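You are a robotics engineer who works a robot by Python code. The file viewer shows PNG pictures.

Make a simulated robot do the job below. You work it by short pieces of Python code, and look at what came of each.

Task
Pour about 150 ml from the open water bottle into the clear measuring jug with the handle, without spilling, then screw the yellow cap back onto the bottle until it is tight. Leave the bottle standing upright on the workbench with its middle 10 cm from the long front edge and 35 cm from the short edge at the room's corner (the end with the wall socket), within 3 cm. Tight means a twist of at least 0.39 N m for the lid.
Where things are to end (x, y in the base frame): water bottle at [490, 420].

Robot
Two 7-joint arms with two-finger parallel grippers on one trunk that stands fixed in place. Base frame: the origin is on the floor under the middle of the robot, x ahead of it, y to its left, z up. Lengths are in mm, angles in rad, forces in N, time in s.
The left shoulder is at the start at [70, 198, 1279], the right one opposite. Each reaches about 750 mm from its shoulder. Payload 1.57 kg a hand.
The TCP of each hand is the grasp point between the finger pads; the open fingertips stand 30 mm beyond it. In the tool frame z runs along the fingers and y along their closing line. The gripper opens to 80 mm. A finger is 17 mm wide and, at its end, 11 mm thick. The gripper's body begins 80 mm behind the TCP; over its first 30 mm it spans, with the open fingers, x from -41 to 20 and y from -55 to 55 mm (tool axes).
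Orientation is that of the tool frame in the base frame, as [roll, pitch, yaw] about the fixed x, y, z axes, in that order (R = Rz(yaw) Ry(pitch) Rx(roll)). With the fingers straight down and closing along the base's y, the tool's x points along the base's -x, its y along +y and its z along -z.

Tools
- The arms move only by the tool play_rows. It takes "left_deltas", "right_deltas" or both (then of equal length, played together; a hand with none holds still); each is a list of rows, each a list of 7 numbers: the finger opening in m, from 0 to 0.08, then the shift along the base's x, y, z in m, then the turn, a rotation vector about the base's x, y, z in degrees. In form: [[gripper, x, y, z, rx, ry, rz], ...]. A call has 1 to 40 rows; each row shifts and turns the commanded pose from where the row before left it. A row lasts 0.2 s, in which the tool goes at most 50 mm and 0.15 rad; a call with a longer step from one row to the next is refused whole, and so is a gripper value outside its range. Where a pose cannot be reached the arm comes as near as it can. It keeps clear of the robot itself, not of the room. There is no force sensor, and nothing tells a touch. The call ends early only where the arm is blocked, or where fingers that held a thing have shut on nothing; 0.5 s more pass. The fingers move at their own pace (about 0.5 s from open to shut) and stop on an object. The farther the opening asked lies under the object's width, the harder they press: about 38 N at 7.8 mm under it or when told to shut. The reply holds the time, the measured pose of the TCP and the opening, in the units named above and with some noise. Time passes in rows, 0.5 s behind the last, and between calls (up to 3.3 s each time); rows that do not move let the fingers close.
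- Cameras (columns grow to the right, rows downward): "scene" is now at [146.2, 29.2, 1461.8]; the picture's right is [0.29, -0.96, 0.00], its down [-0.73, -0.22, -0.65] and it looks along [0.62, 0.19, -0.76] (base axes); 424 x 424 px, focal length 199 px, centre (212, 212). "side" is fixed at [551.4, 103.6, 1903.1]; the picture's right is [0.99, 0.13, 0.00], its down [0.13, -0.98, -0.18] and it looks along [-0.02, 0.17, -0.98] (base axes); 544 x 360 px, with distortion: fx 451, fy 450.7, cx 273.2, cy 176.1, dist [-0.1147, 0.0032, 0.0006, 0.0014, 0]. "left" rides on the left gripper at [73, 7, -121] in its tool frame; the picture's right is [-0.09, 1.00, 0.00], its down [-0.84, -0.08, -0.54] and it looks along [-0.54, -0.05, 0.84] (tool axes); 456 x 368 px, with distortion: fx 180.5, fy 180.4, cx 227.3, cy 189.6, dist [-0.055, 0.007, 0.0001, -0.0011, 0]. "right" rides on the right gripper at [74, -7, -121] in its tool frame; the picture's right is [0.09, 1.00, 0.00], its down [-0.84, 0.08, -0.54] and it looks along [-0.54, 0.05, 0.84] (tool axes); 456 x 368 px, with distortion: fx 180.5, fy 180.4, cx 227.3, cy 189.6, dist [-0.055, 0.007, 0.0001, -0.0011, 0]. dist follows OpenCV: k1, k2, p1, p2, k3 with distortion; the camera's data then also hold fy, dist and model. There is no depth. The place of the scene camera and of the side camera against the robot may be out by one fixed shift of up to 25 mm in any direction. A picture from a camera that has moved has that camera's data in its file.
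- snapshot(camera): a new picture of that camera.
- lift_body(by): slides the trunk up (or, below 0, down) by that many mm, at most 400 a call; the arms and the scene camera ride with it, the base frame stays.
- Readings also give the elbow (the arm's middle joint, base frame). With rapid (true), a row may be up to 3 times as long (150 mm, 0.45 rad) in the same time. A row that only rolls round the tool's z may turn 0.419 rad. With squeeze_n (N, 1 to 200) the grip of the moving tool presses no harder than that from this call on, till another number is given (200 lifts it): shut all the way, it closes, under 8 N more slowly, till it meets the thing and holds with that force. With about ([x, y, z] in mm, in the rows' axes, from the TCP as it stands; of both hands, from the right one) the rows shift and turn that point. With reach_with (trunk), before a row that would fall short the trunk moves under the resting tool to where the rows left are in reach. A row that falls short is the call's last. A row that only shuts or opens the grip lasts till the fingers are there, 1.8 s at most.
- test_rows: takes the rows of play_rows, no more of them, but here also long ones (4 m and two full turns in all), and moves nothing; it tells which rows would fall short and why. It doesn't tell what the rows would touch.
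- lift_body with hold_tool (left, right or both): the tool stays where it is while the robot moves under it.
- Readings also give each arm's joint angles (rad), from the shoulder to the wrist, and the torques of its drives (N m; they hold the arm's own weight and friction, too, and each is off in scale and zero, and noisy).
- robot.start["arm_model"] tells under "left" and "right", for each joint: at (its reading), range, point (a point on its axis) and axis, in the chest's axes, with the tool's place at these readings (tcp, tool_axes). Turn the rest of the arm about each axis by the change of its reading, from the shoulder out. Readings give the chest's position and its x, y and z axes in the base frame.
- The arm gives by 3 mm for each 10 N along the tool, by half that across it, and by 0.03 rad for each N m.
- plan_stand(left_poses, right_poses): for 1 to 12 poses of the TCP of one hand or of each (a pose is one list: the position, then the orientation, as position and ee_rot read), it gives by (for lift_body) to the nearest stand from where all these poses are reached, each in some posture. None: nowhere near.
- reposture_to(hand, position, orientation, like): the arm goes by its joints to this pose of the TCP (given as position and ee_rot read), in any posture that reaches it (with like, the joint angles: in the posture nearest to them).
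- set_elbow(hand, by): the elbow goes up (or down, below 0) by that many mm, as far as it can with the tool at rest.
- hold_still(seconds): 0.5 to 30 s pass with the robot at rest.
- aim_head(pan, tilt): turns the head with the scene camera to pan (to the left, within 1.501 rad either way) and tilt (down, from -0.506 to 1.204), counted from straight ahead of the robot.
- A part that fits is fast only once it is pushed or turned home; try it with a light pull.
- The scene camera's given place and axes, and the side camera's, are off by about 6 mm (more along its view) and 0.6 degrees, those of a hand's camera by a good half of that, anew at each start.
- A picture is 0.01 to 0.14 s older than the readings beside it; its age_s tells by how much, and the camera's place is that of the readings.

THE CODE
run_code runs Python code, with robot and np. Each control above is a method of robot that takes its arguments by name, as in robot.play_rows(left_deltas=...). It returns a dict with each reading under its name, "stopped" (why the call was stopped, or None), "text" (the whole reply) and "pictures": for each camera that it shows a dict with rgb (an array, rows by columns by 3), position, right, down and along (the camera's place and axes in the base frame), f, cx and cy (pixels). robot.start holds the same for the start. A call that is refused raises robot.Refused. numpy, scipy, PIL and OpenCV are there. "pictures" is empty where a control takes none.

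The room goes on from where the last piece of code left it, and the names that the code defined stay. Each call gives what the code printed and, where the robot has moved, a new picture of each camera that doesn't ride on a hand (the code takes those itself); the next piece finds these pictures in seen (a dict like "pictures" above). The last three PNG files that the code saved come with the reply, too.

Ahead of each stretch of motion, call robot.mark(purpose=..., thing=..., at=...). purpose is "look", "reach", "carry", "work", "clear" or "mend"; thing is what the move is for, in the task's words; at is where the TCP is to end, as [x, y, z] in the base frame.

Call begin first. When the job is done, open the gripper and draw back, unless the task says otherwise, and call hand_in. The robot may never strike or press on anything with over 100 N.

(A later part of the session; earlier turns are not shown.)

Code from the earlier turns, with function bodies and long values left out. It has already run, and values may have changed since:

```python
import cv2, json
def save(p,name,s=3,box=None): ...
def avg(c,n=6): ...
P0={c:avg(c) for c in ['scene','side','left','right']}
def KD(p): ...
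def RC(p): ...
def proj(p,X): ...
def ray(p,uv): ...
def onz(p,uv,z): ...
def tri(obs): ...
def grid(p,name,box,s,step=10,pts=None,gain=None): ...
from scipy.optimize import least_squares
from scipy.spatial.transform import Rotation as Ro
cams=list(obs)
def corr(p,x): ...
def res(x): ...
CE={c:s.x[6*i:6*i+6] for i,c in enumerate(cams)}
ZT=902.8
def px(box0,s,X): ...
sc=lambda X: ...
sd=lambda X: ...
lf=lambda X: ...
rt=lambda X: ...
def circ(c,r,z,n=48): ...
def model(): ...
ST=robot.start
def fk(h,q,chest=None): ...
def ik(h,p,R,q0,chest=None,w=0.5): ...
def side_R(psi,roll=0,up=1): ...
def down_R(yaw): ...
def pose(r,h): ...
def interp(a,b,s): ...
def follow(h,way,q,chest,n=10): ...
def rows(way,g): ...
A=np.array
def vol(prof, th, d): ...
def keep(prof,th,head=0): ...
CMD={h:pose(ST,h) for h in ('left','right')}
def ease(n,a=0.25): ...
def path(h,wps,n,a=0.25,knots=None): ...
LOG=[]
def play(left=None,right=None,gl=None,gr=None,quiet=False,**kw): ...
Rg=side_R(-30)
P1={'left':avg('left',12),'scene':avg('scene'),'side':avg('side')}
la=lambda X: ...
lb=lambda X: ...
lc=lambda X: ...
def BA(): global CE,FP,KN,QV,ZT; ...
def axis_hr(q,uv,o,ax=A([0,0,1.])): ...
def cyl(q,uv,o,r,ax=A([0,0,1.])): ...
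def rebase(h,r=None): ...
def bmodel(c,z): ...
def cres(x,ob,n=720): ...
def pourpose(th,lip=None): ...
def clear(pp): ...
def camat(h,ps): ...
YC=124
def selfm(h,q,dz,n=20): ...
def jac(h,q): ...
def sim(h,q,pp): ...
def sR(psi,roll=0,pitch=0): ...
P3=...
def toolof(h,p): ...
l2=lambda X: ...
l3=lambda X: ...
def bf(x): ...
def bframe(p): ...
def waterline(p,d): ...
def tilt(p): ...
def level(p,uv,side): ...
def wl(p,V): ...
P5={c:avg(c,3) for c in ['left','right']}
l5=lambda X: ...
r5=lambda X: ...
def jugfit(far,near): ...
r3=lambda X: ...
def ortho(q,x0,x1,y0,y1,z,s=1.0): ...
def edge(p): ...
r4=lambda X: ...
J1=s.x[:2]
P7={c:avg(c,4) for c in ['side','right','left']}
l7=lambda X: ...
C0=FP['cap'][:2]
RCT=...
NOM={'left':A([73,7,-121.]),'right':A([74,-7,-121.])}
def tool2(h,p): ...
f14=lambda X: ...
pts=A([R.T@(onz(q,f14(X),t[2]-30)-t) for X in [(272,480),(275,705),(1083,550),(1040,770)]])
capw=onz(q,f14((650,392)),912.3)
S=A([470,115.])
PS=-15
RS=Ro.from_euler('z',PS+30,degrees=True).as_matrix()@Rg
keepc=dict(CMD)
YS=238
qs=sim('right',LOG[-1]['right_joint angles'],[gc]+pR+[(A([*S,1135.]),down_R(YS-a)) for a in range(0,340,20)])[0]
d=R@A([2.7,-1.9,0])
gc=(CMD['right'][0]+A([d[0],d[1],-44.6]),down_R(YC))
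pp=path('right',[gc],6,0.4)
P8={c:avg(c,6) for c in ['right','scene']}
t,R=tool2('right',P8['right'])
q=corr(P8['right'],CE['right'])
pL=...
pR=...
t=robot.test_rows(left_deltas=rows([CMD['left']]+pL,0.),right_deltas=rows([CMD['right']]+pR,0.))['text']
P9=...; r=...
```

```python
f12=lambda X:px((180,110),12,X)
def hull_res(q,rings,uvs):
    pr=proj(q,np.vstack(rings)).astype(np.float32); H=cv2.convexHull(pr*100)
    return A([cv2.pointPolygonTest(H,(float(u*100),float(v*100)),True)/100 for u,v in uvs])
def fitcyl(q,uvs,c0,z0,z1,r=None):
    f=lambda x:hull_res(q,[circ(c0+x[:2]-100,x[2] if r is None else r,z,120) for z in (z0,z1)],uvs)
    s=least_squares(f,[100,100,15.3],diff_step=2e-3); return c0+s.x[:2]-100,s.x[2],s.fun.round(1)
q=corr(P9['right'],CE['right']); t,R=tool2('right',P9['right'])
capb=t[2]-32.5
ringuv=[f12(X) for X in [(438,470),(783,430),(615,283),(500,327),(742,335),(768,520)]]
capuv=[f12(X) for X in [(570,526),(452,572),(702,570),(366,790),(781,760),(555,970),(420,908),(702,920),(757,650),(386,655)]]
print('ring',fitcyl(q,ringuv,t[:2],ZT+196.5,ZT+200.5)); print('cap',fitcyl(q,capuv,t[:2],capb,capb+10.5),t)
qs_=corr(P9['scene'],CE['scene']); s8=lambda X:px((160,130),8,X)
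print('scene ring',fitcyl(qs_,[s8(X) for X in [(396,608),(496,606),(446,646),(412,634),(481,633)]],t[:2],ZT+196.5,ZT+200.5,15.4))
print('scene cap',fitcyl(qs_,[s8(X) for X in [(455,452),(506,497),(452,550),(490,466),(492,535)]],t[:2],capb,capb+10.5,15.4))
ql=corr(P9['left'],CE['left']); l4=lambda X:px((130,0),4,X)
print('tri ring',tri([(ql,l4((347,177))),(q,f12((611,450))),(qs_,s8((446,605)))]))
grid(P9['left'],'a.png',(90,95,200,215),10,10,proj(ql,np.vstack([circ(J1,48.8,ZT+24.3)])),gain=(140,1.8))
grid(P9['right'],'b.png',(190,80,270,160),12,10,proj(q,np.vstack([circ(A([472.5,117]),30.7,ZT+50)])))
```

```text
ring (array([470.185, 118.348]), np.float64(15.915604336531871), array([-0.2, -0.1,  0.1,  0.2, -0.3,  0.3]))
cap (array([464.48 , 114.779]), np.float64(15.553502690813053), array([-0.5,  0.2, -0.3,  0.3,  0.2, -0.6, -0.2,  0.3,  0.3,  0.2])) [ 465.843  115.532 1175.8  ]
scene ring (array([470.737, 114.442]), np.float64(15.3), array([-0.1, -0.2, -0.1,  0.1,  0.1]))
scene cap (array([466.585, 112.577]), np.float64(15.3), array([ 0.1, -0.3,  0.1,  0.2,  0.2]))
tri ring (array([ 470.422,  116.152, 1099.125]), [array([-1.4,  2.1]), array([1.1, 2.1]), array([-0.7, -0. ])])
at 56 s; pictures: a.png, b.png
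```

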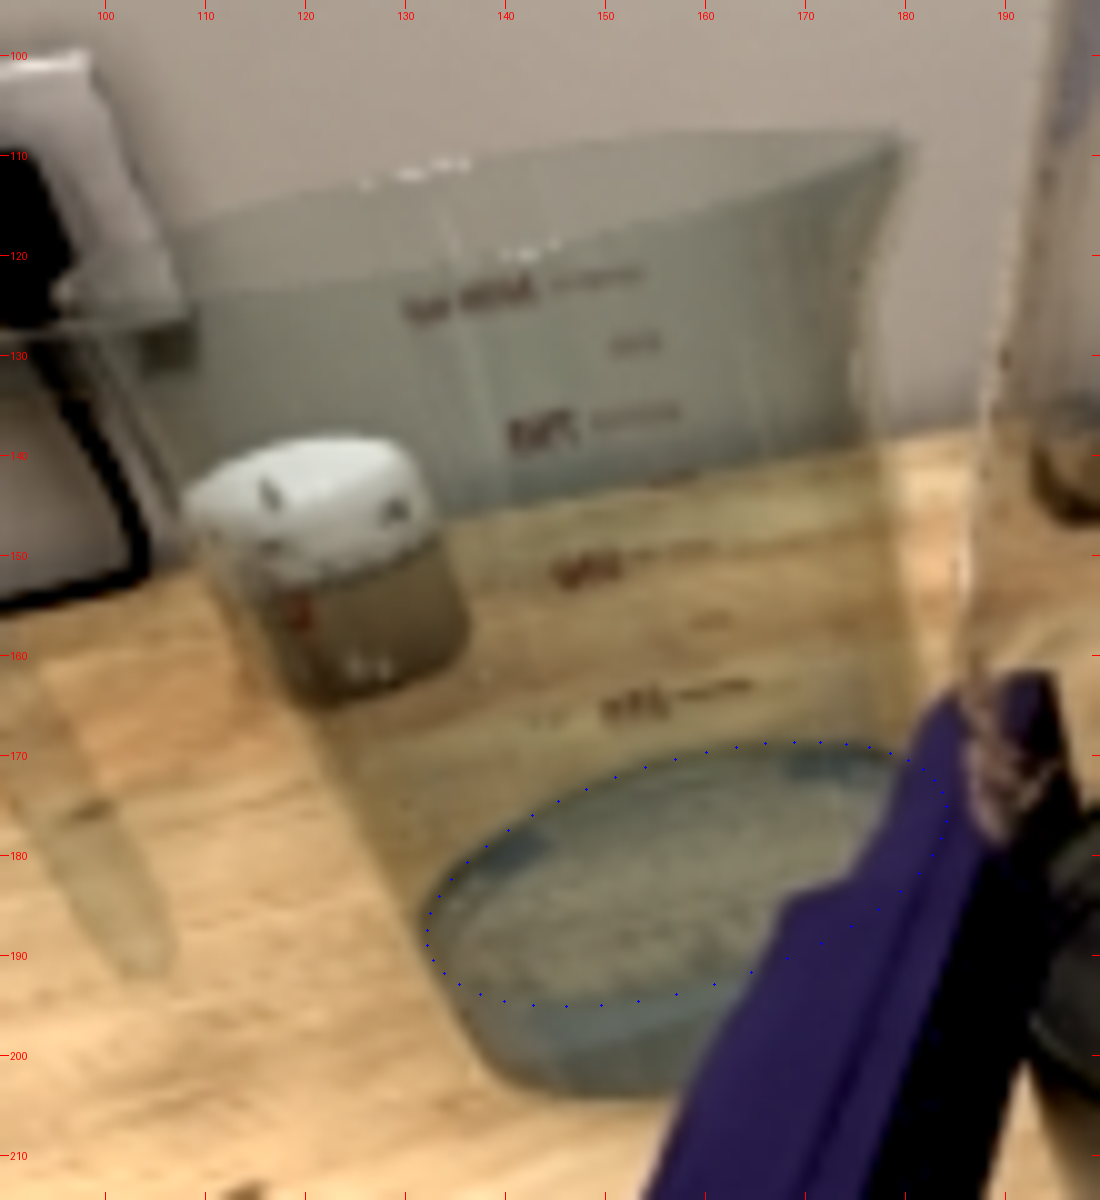

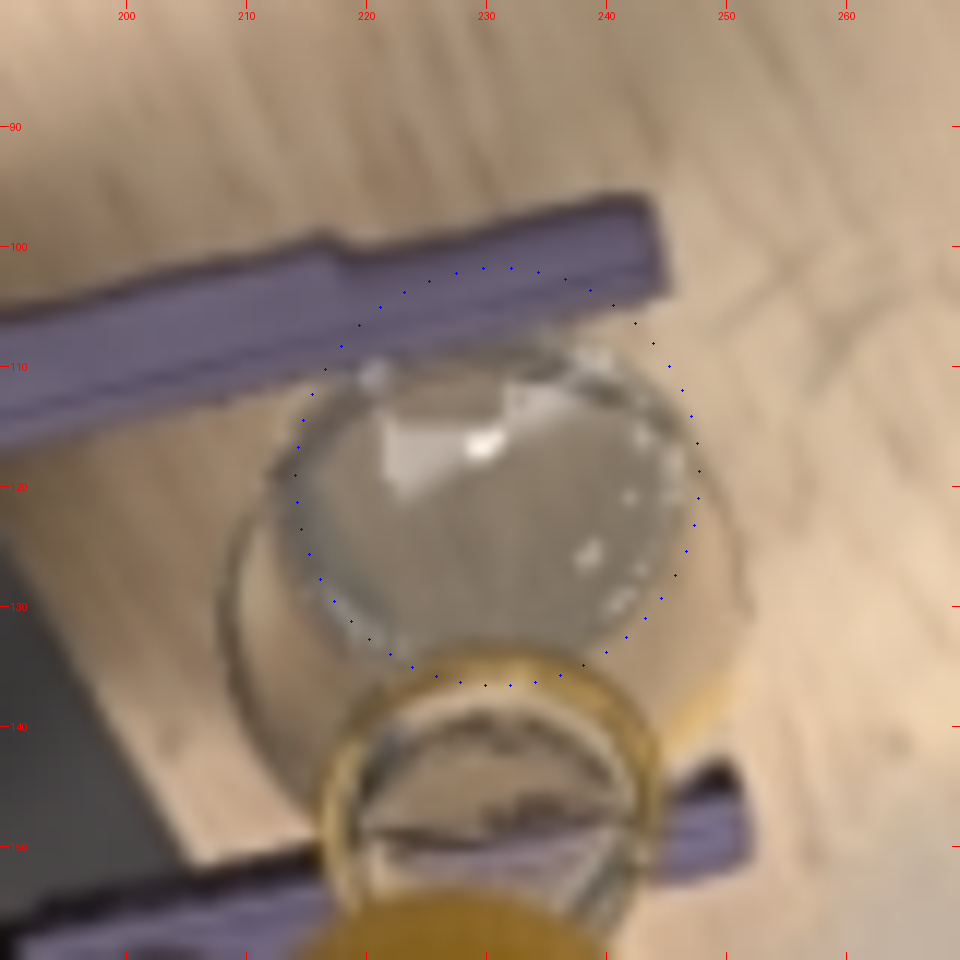

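```python
tg=CMD['right'][0]+A([5.2,3.0,-27.5])
robot.mark(purpose='carry',thing='yellow cap',at=[float(v) for v in tg-[0,0,11]])
r=play(right=path('right',[(tg,down_R(YS))],5,0.45))
def align():
    global PA
    PA={c:avg(c,8) for c in ['left','right','scene']}
    t,R=tool2('right',PA['right']); print('tcp',t)
    grid(PA['right'],'a.png',(180,110,280,210),12,10)
    grid(PA['left'],'b.png',(160,0,280,75),10,10)
    grid(PA['scene'],'c.png',(190,175,245,225),16,10)
align()
```

```text
right t 57.8 pos [ 474.3  119.  1146.9] err [-0.9  1.   0.4] [-0.18  0.15 -0.07] w 30.2 
  q [1.747, -0.173, -1.506, 1.086, 1.709, -1.684, -2.882] tq [13.28, 1.63, 5.7, -1.43, -0.69, -0.11, 0.02]
tcp [ 474.033  119.001 1146.092]
at 58 s; pictures: scene, side, a.png, b.png, c.png
```

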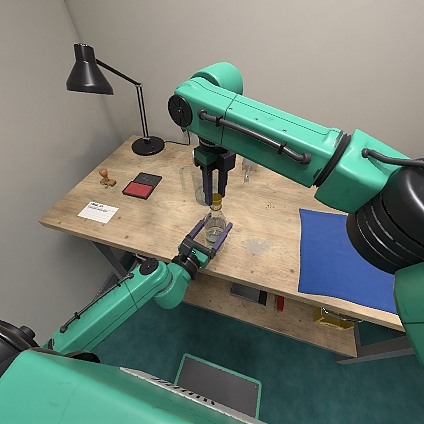

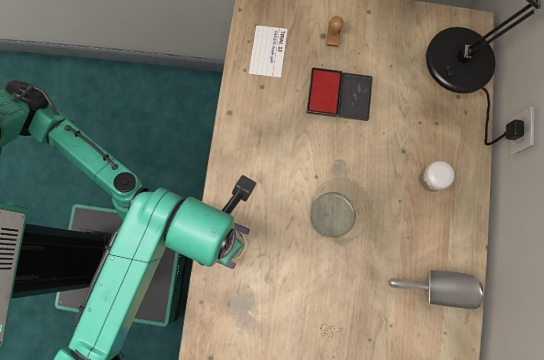

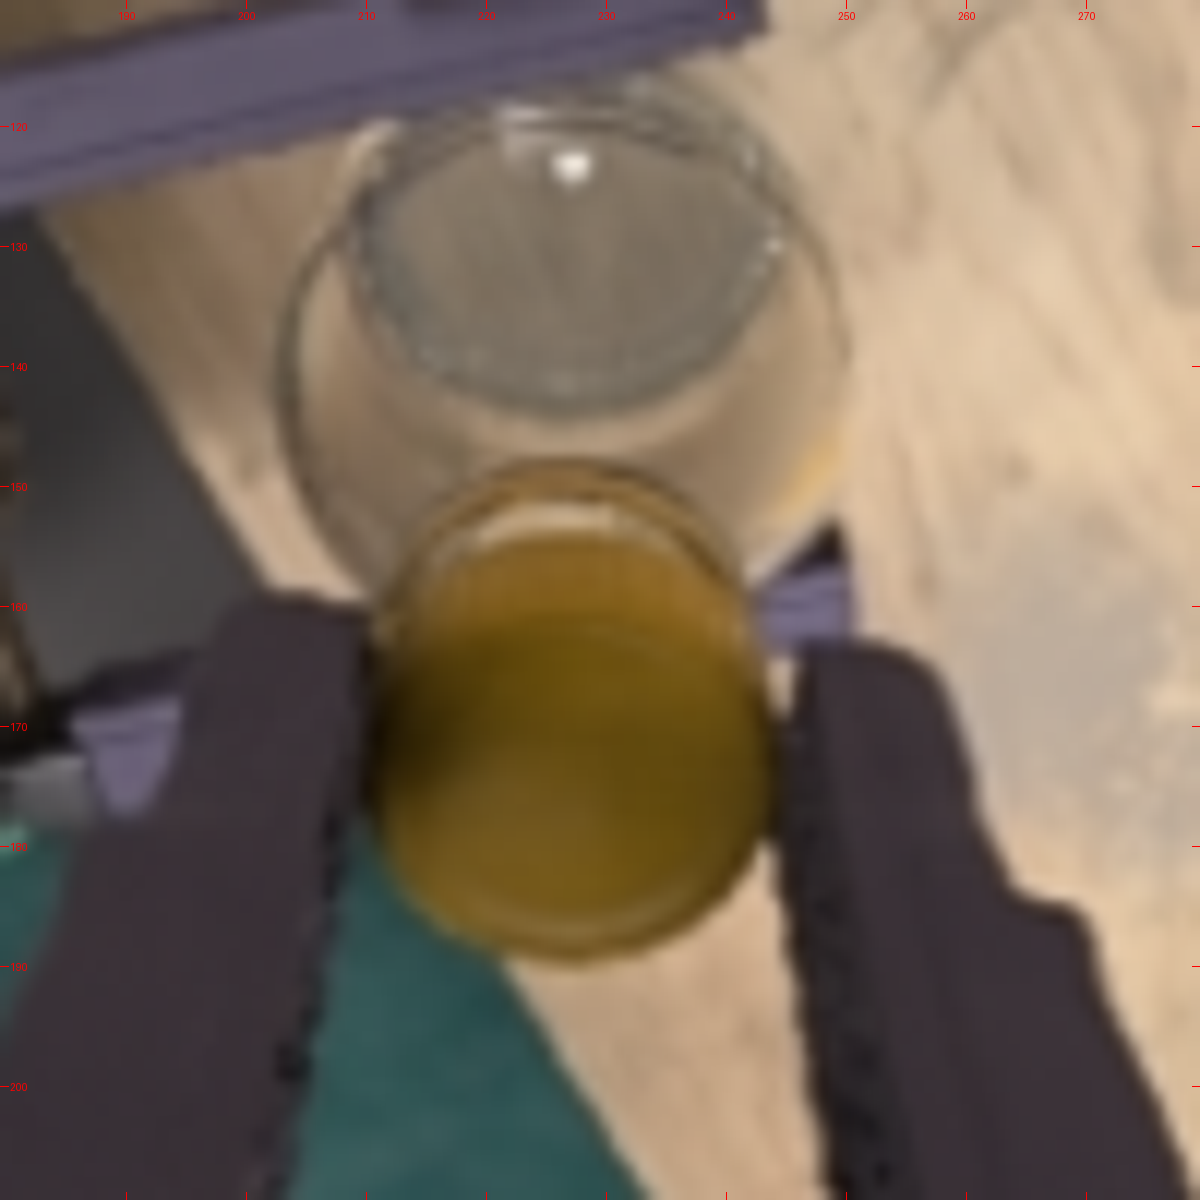

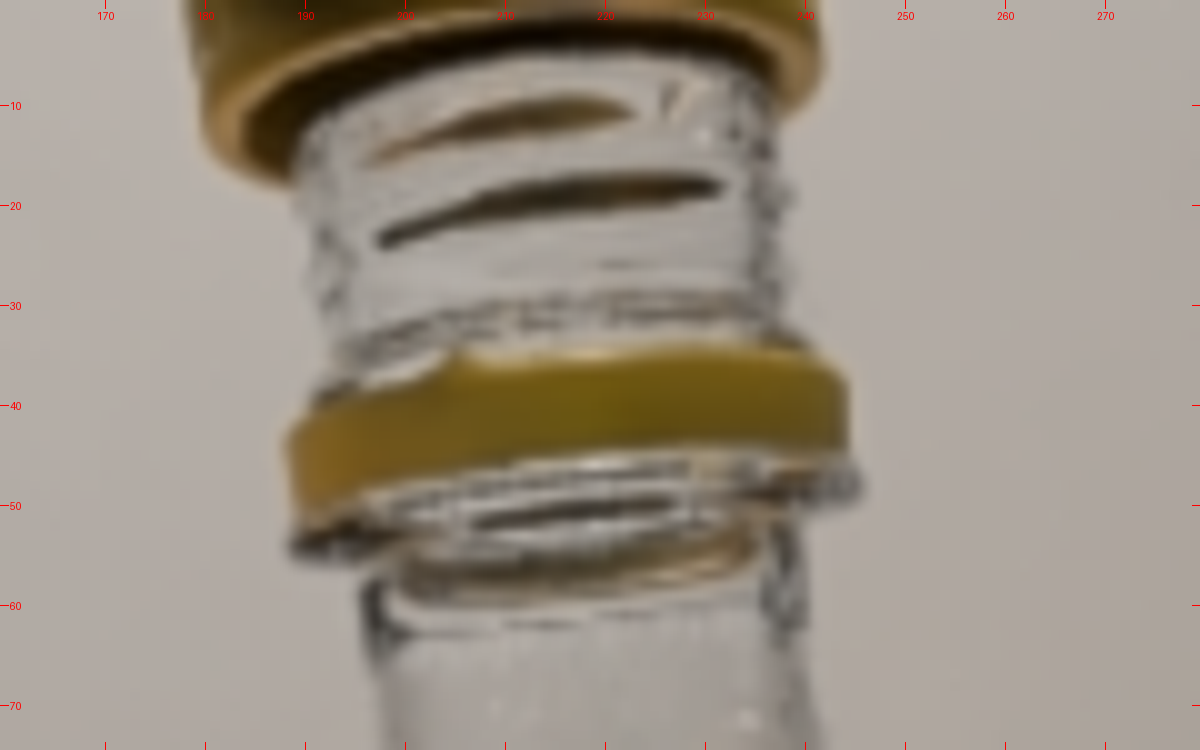

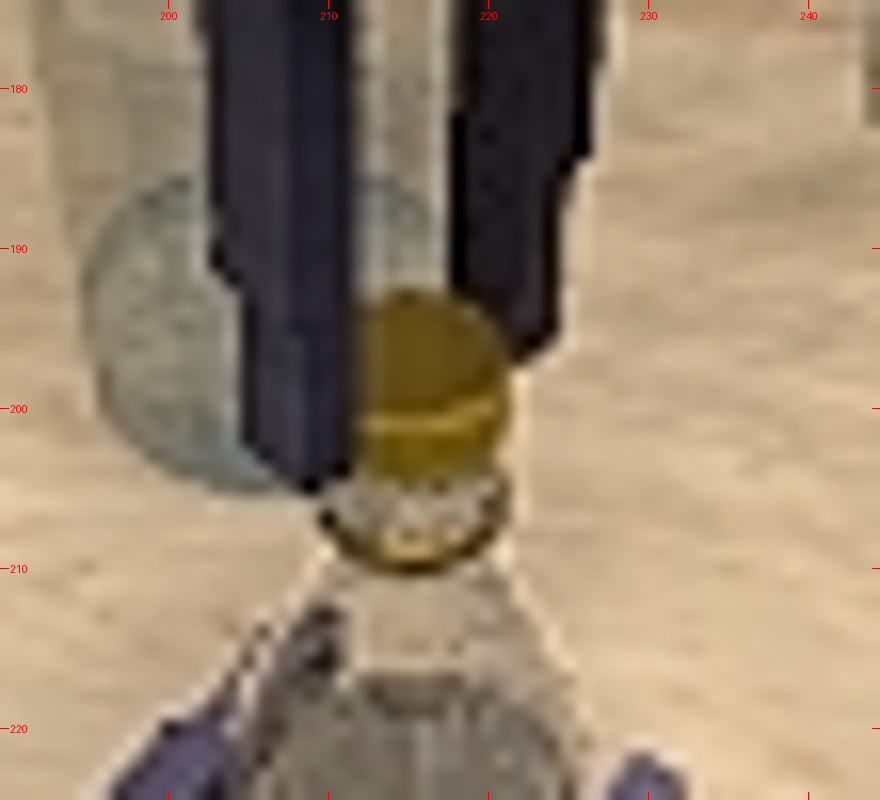

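```python
l10=lambda X:px((160,0),10,X)
q=corr(PA['right'],CE['right']); t,R=tool2('right',PA['right']); capb=t[2]-32.5
a=fitcyl(q,[f12(X) for X in [(565,455),(470,484),(665,484),(400,575),(738,570)]],t[:2],ZT+196.5,ZT+200.5,15.8); b=fitcyl(q,capuv,t[:2],capb,capb+10.5)
print(a,b,a[0]-b[0],'lateral',(a[0]-b[0])@R[:2,1])
ql=corr(PA['left'],CE['left']); o=A([471.,117,ZT])
for nm,X in [('capL',(202,130)),('capR',(824,65)),('mouthL',(296,160)),('mouthR',(778,100)),('ringL',(288,450)),('ringR',(850,395)),('ringtopL',(288,430)),('ringtopR',(846,372))]: print(nm,axis_hr(ql,l10(X),o))
```

```text
(array([472.19 , 118.147]), np.float64(15.3), array([-0.4, -0.1,  0. ,  0.6,  0.5])) (array([472.658, 118.259]), np.float64(15.553600242587851), array([-0.5,  0.2, -0.3,  0.3,  0.2, -0.6, -0.2,  0.3,  0.3,  0.2])) [-0.468 -0.112] lateral -0.33703759178972387
capL (212.8, -14.2)
capR (212.5, 16.2)
mouthL (211.4, -10.0)
mouthR (211.5, 13.9)
ringL (199.7, -12.6)
ringR (199.3, 16.7)
ringtopL (200.5, -12.5)
ringtopR (200.3, 16.6)
at 58 s; pictures: none, as the robot has not moved
```

```python
c=CMD['right'][0]
pp=[(c+A(d),down_R(YS)) for d in [(-0.7,-0.6,-0.3),(-0.9,-0.8,-1.5),(-0.9,-0.8,-4),(-0.9,-0.8,-6.8),(-0.9,-0.8,-8.7),(-0.9,-0.8,-9.5)]]
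robot.mark(purpose='carry',thing='yellow cap',at=[float(v) for v in pp[-1][0]])
r=play(right=pp); print(r['left_position'],r['left_joint torques'])
align()
```

```text
right t 59.2 pos [ 473.5  117.3 1138.6] err [-0.8  0.1  1.6] [-0.18 -0.07 -0.07] w 30.2 
  q [1.731, -0.161, -1.513, 1.112, 1.698, -1.67, -2.869] tq [11.2, 1.07, 4.84, -1.34, -0.56, -0.12, 0.02]
[470.8, 116.3, 1011.7] [3.09, 1.69, 2.55, 6.13, 0.13, -0.28, -0.09]
tcp [ 473.697  116.611 1138.23 ]
at 59 s; pictures: scene, side, a.png, b.png, c.png
```

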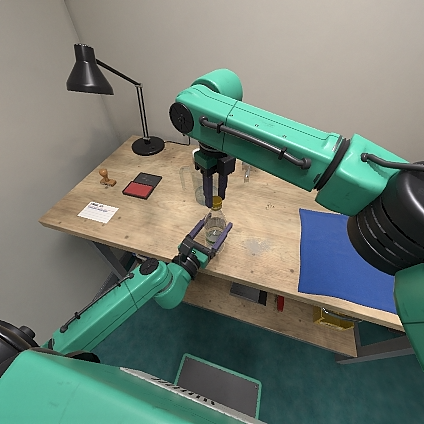

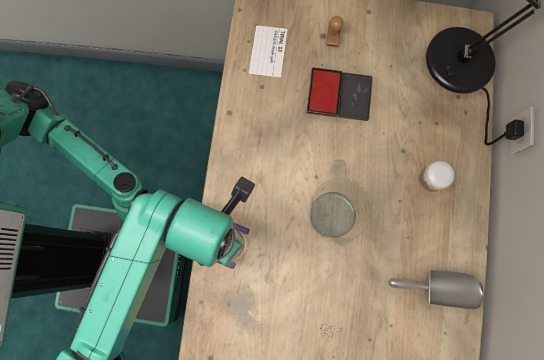

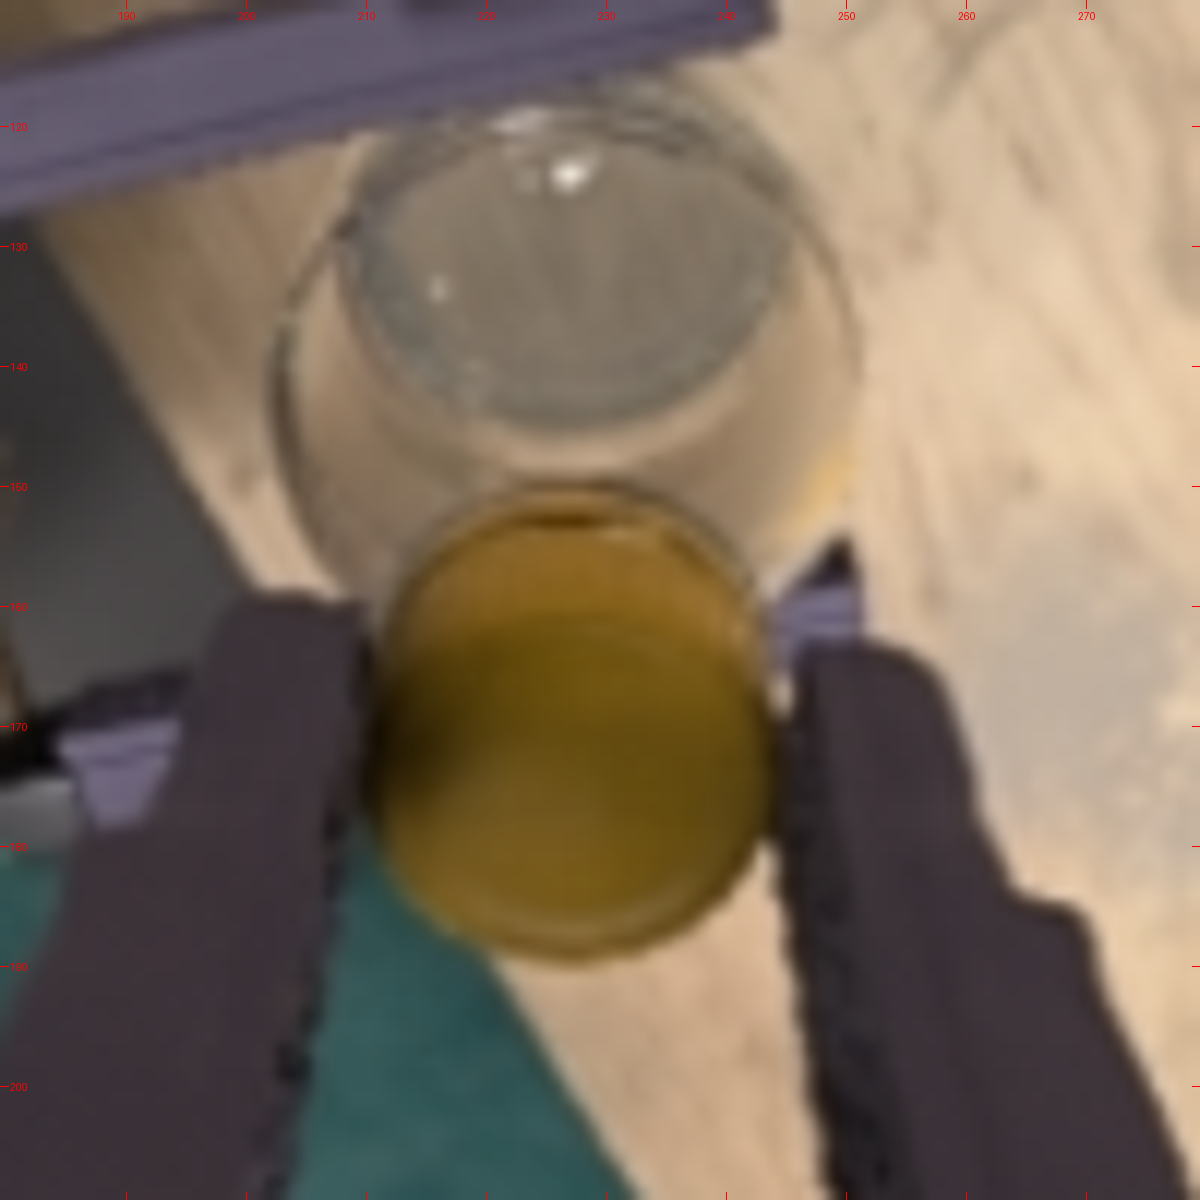

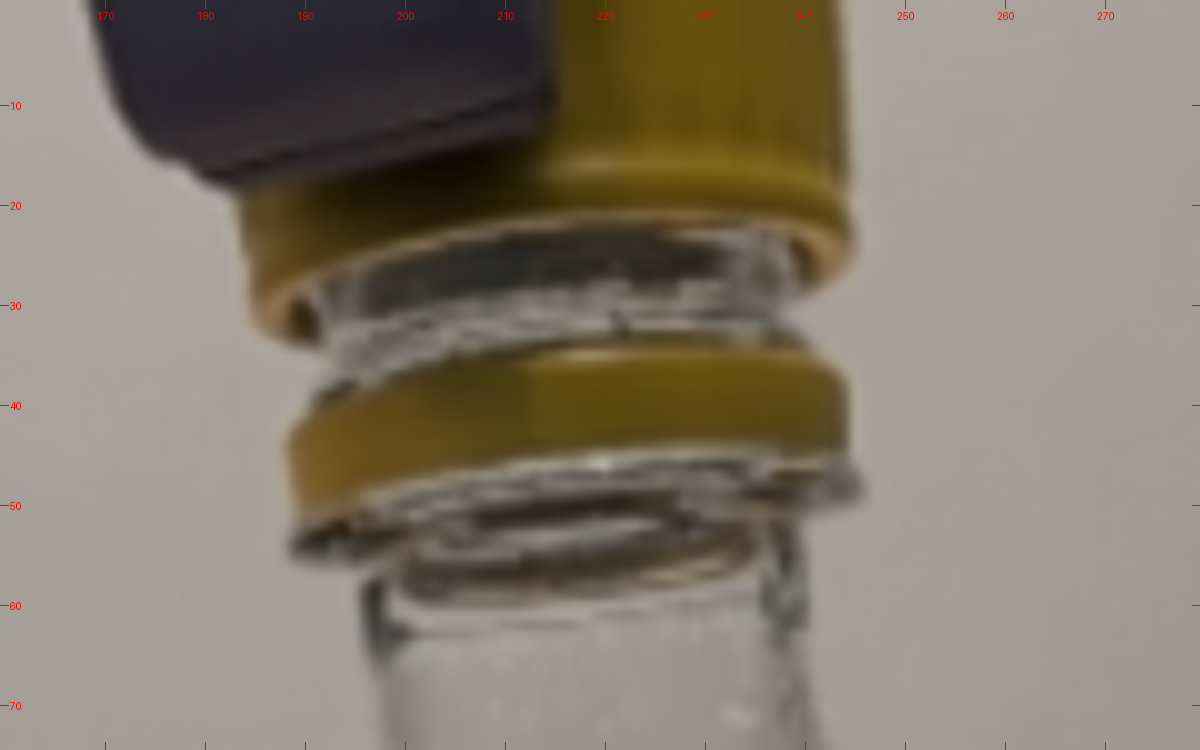

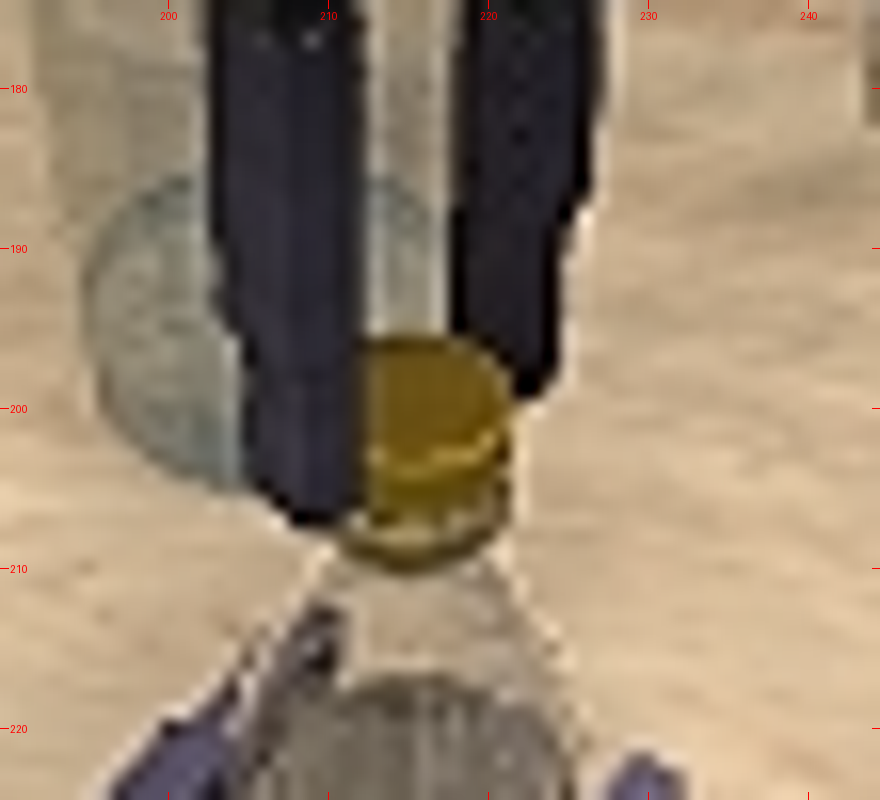

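```python
ECC=A([-1.2,0,0]); YAW=YS
CC=CMD['right'][0]+down_R(YS)@ECC
def screw(deg,n,dz,a=0.12):
    global YAW,CC
    pp=[(CC+[0,0,-dz*s_]-down_R(YAW-deg*s_)@ECC,down_R(YAW-deg*s_)) for s_ in ease(n,a)]
    r=play(right=pp); YAW-=deg; CC=CC-[0,0,dz]
    print('left',r['left_position'],Ro.from_matrix(pose(r,'left')[1]@RS.T).as_rotvec(degrees=True).round(2),r['left_joint torques'],r.get("right joints allow a turn about the tool's z of")); return r
PB=PA
robot.mark(purpose='work',thing='yellow cap',at=[float(v) for v in CC-[0,0,3]])
r=screw(225,30,2.3)
align()
grid(PA['left'],'c.png',(130,0,330,270),4,10)
```

```text
right t 65.8 pos [ 469.5  115.8 1135.8] err [-3.  -0.1  1.1] [ 0.03  0.01 -0.25] w 30.2 
  q [1.899, -0.159, -1.735, 1.136, 1.955, -1.518, 1.035] tq [12.21, 2.45, 5.05, -2.52, -0.9, 0.45, 0.11]
left [470.6, 116.2, 1011.8] [-0.14  0.08  0.07] [3.39, 1.68, 1.93, 6.99, 0.1, -0.94, -0.28] [2.094, -4.014]
tcp [ 472.014  116.562 1136.83 ]
at 66 s; pictures: scene, side, a.png, b.png, c.png
```

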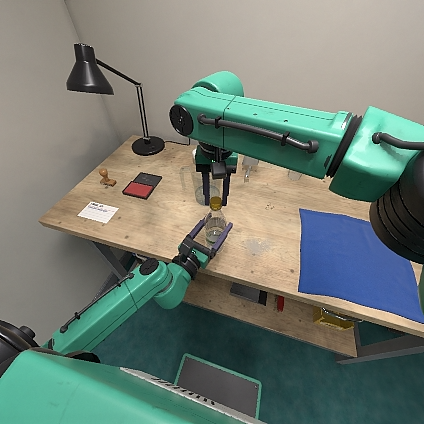

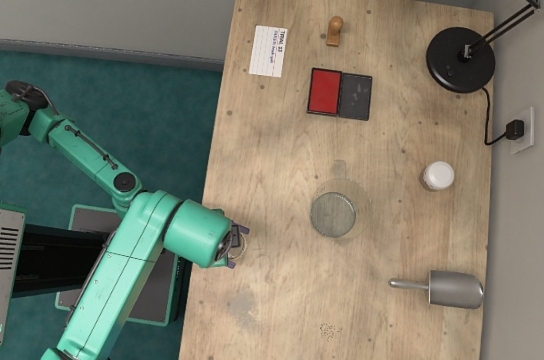

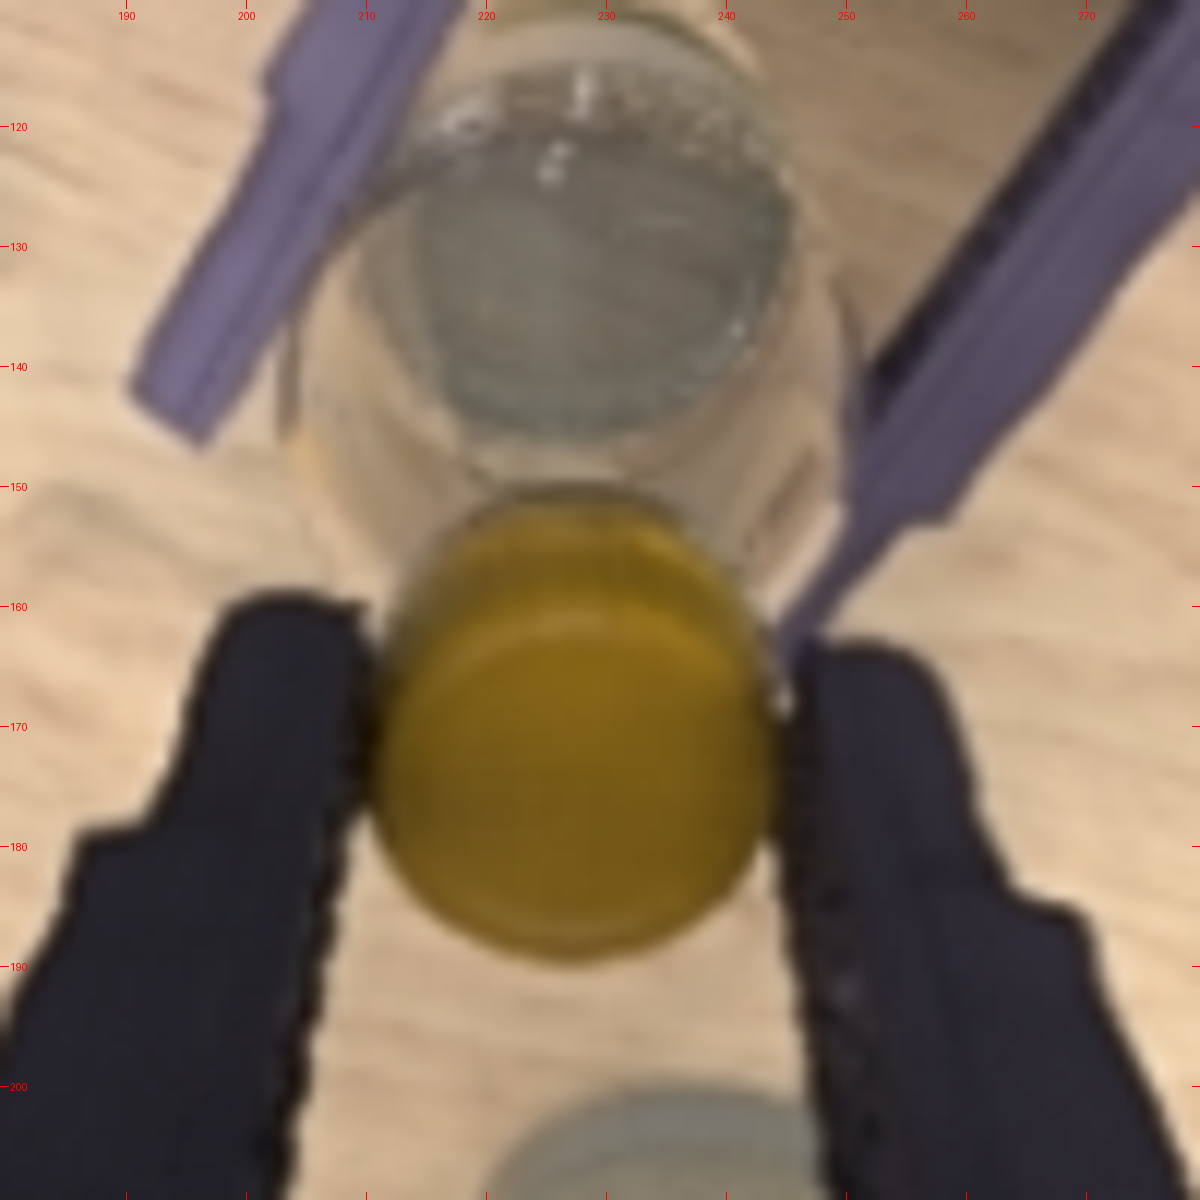

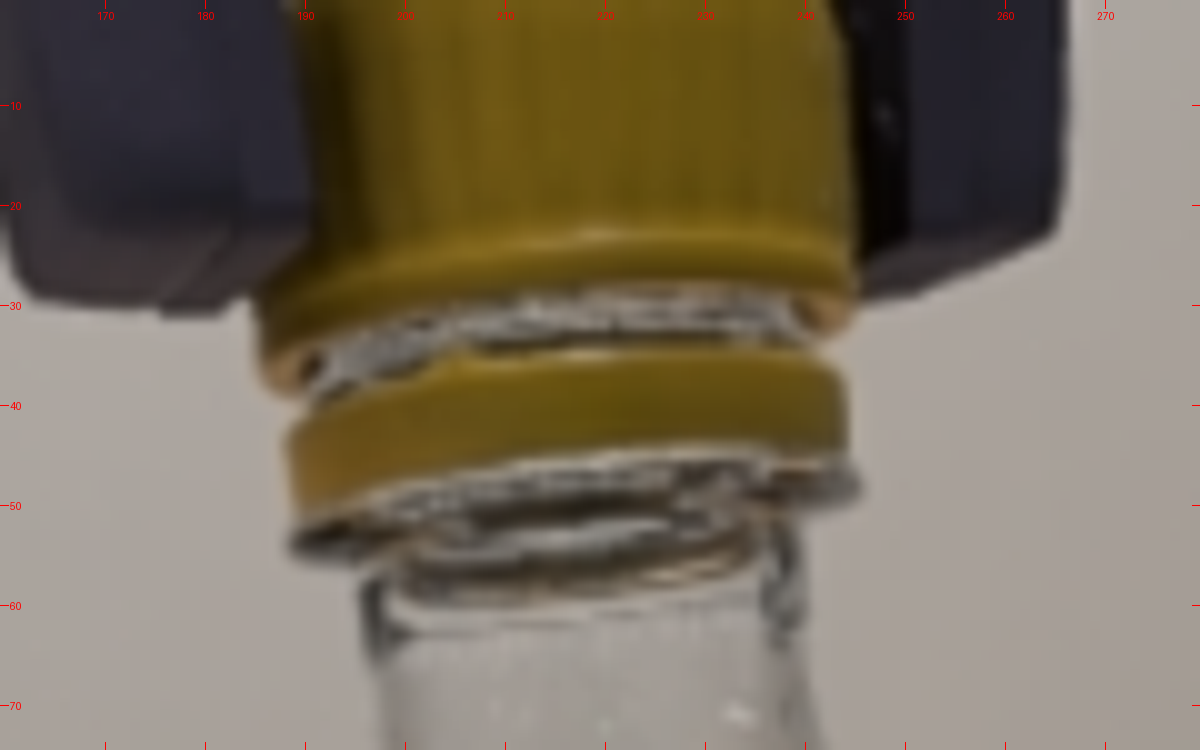

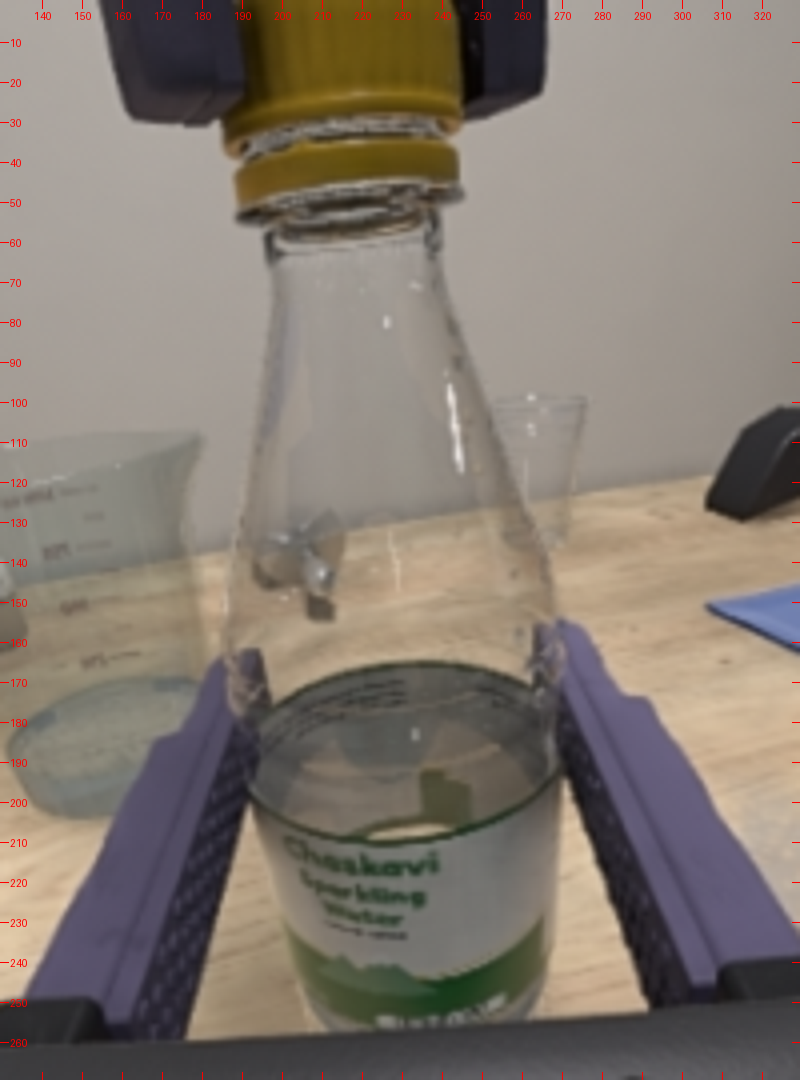

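```python
for deg,n in ((56,8),(52,8)):
    r=screw(deg,n,deg/360*4.0,0.15)
    if abs(r['right_joint torques'][6]-0.06)>0.3: break
align()
grid(PA['left'],'c.png',(130,0,330,270),4,10)
```

```text
right t 67.7 pos [ 470.3  116.8 1135.6] err [-2.5 -0.2  1.5] [-0.19  0.02  1.48] w 30.7 
  q [1.969, -0.192, -1.831, 1.112, 2.068, -1.464, 1.948] tq [11.77, 3.44, 4.15, -3.23, -0.39, 0.2, 1.0]
left [470.7, 115.9, 1011.7] [-0.1   0.03 -1.36] [3.37, 0.58, 3.74, 6.23, -0.23, 0.15, -0.24] [1.047, -5.061]
tcp [ 471.613  115.474 1136.422]
at 68 s; pictures: scene, side, a.png, b.png, c.png
```

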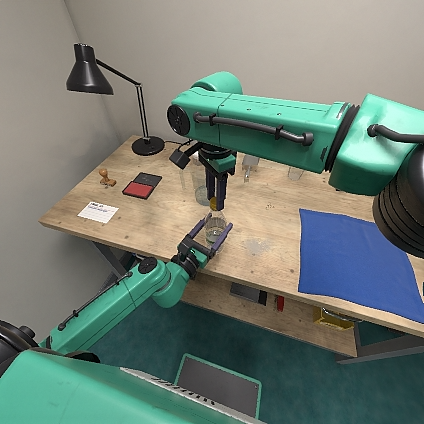

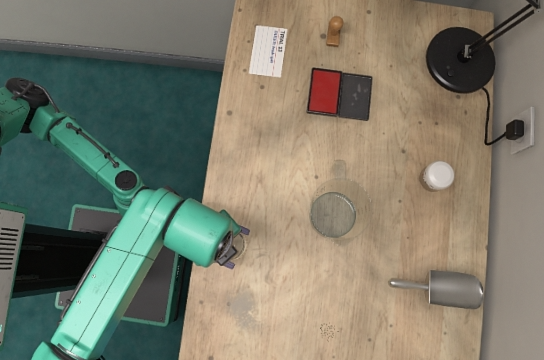

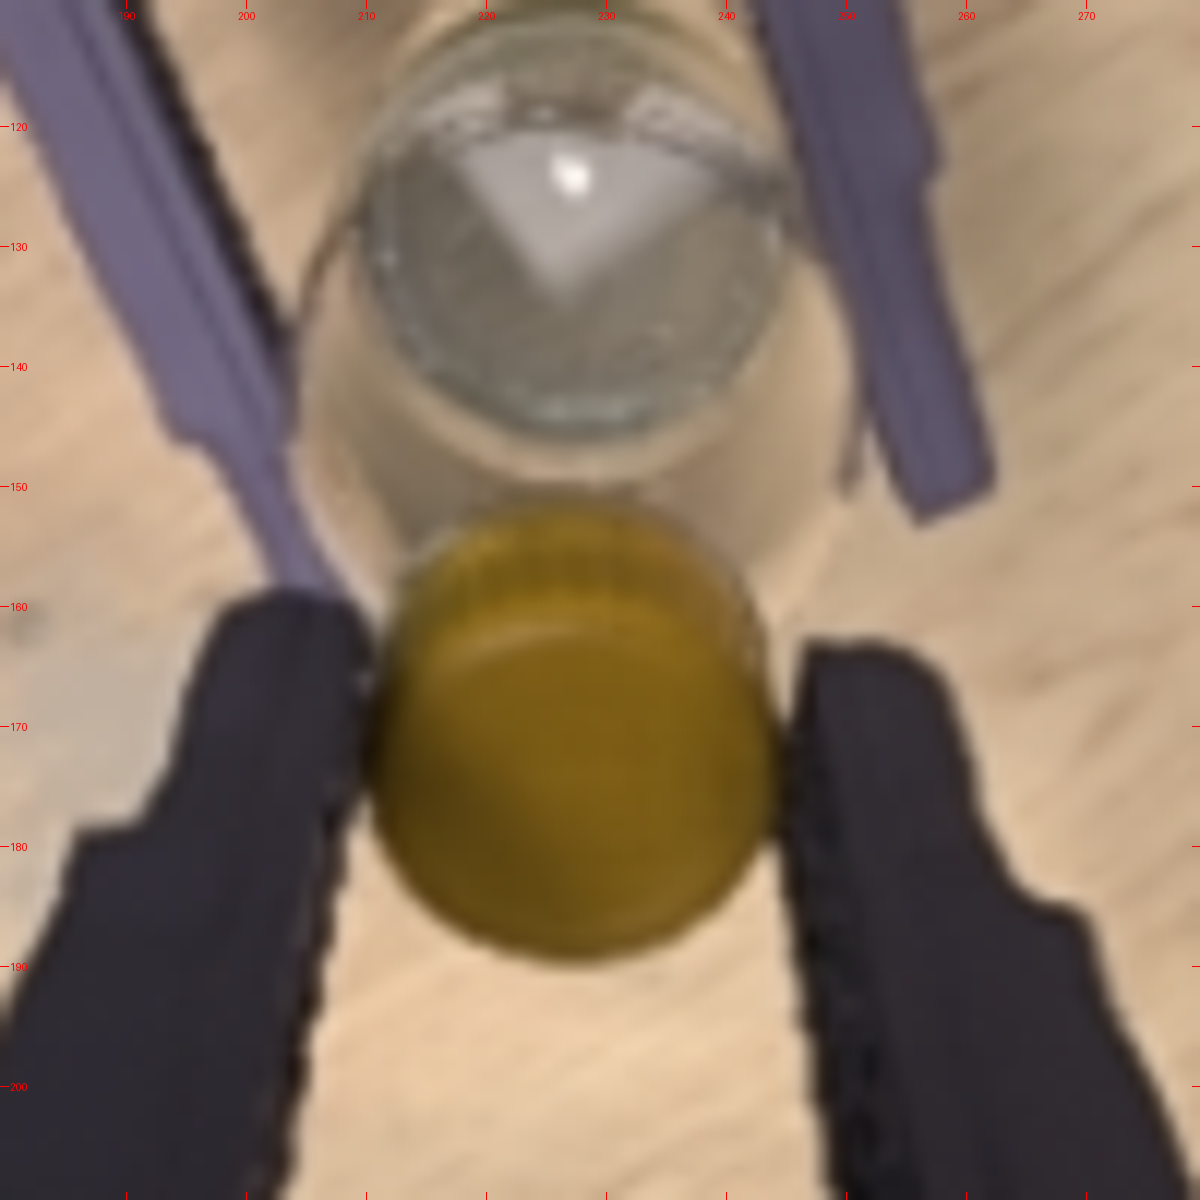

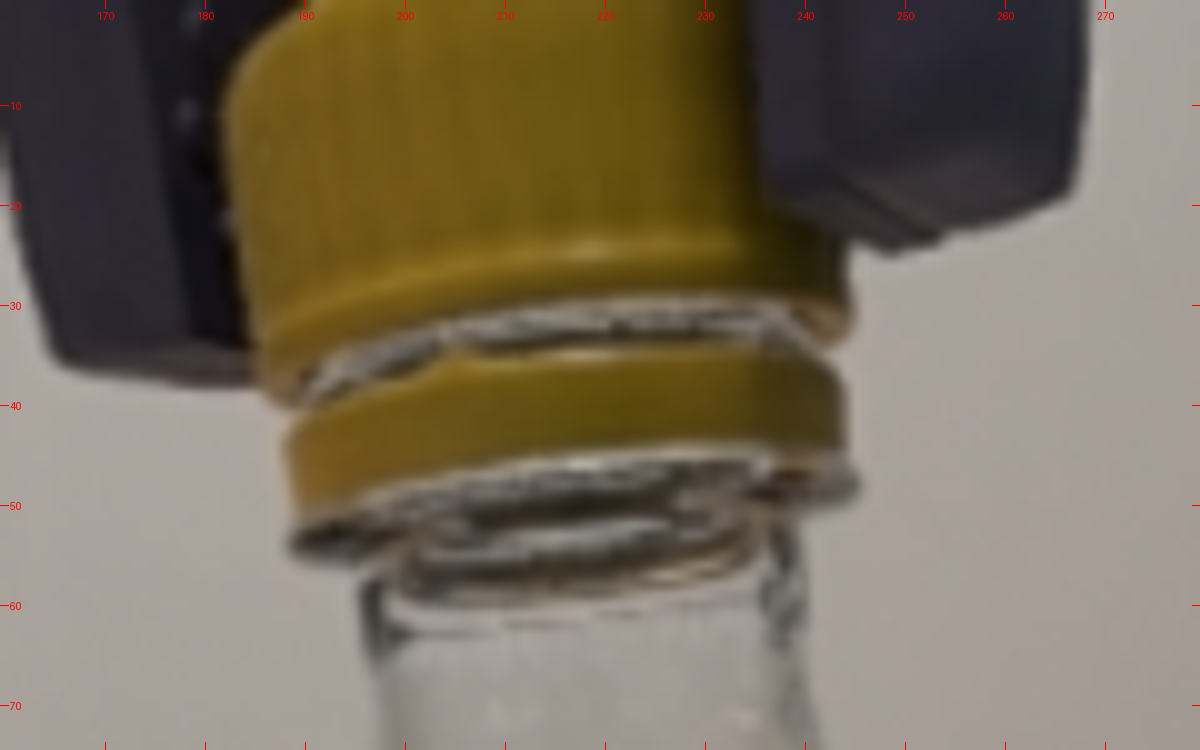

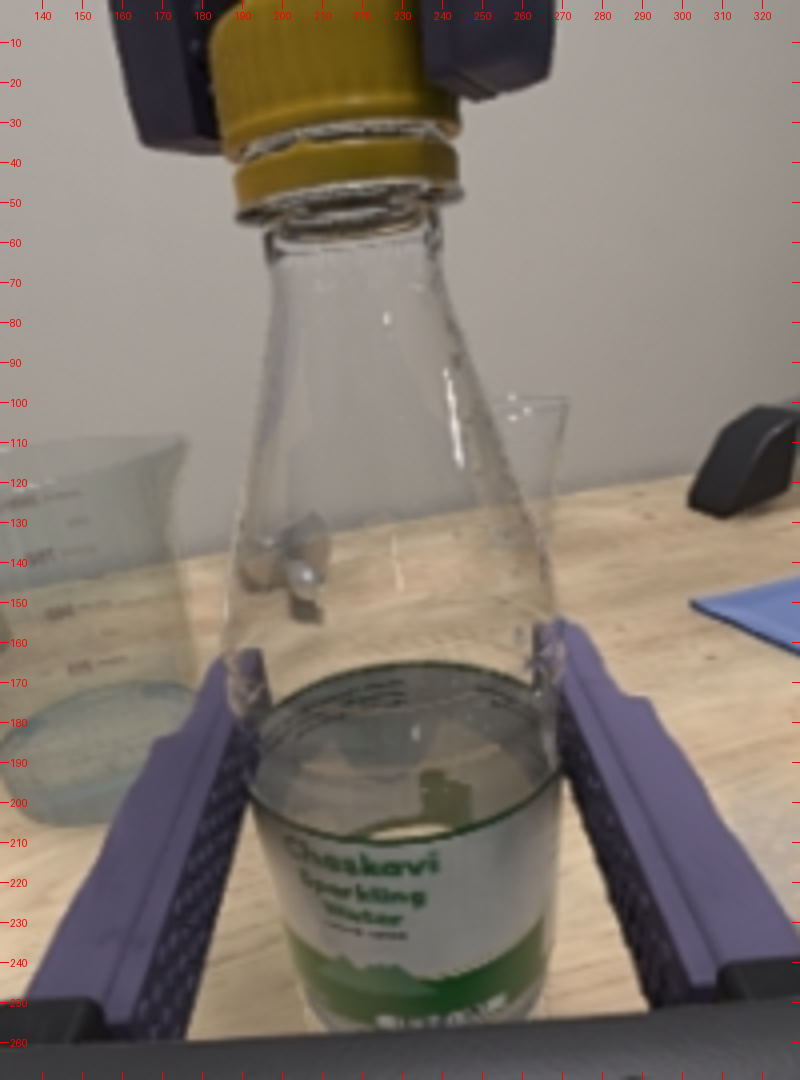

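```python
print('corner',onz(QV[0],px((30,110),4,(34,444)),ZT),onz(QV[2],px((0,80),4,(1585,73)),ZT),onz(QV[3],px((36,90),4,(1657,254)),ZT))
print('edges',[onz(QV[1],px((160,0),4,X),ZT).round() for X in [(249,287),(192,660),(74,1436),(1040,3),(1334,50)]])
c=CMD['right']
pp=[c]+path('right',[(c[0]+[0,0,45],down_R(YAW+2)),(A([410,-90,1250.]),down_R(YAW+30))],12,0.3,knots=[0,0.22,1])
t=robot.test_rows(right_deltas=rows([c]+pp,0.06))['text'];print(t)
if 'every row' in t:
    robot.mark(purpose='clear',thing='yellow cap',at=[float(v) for v in pp[-1][0]])
    r=play(right=pp,gr=0.06); print(r['left_position'],r['left_width'])
    PC={c:avg(c,6) for c in ['left','side']}
    grid(PC['left'],'a.png',(160,0,280,75),10,10)
    grid(PC['side'],'b.png',(160,60,330,300),5,10,proj(QV[1],circ([490,420],31.5,ZT)))
```

```text
corner [389.051 756.694 901.151] [388.844 760.165 901.151] [389.329 759.013 901.151]
edges [array([388., 511., 901.]), array([390., 285., 901.]), array([ 390., -142.,  901.]), array([845., 769., 901.]), array([1037.,  769.,  901.])]
every row is in reach
right t 71.7 pos [ 408.6  -93.6 1248.4] err [-1.4 -3.6 -1.6] [ 0.06  0.1  -0.38] w 59.6 
  q [2.234, 0.682, -1.669, 1.913, 2.164, -1.698, 1.477] tq [9.85, -0.57, 5.9, -3.45, -0.7, -0.06, 0.04]
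[470.5, 115.8, 1012.3] 60.0
at 72 s; pictures: scene, side, a.png, b.png
```

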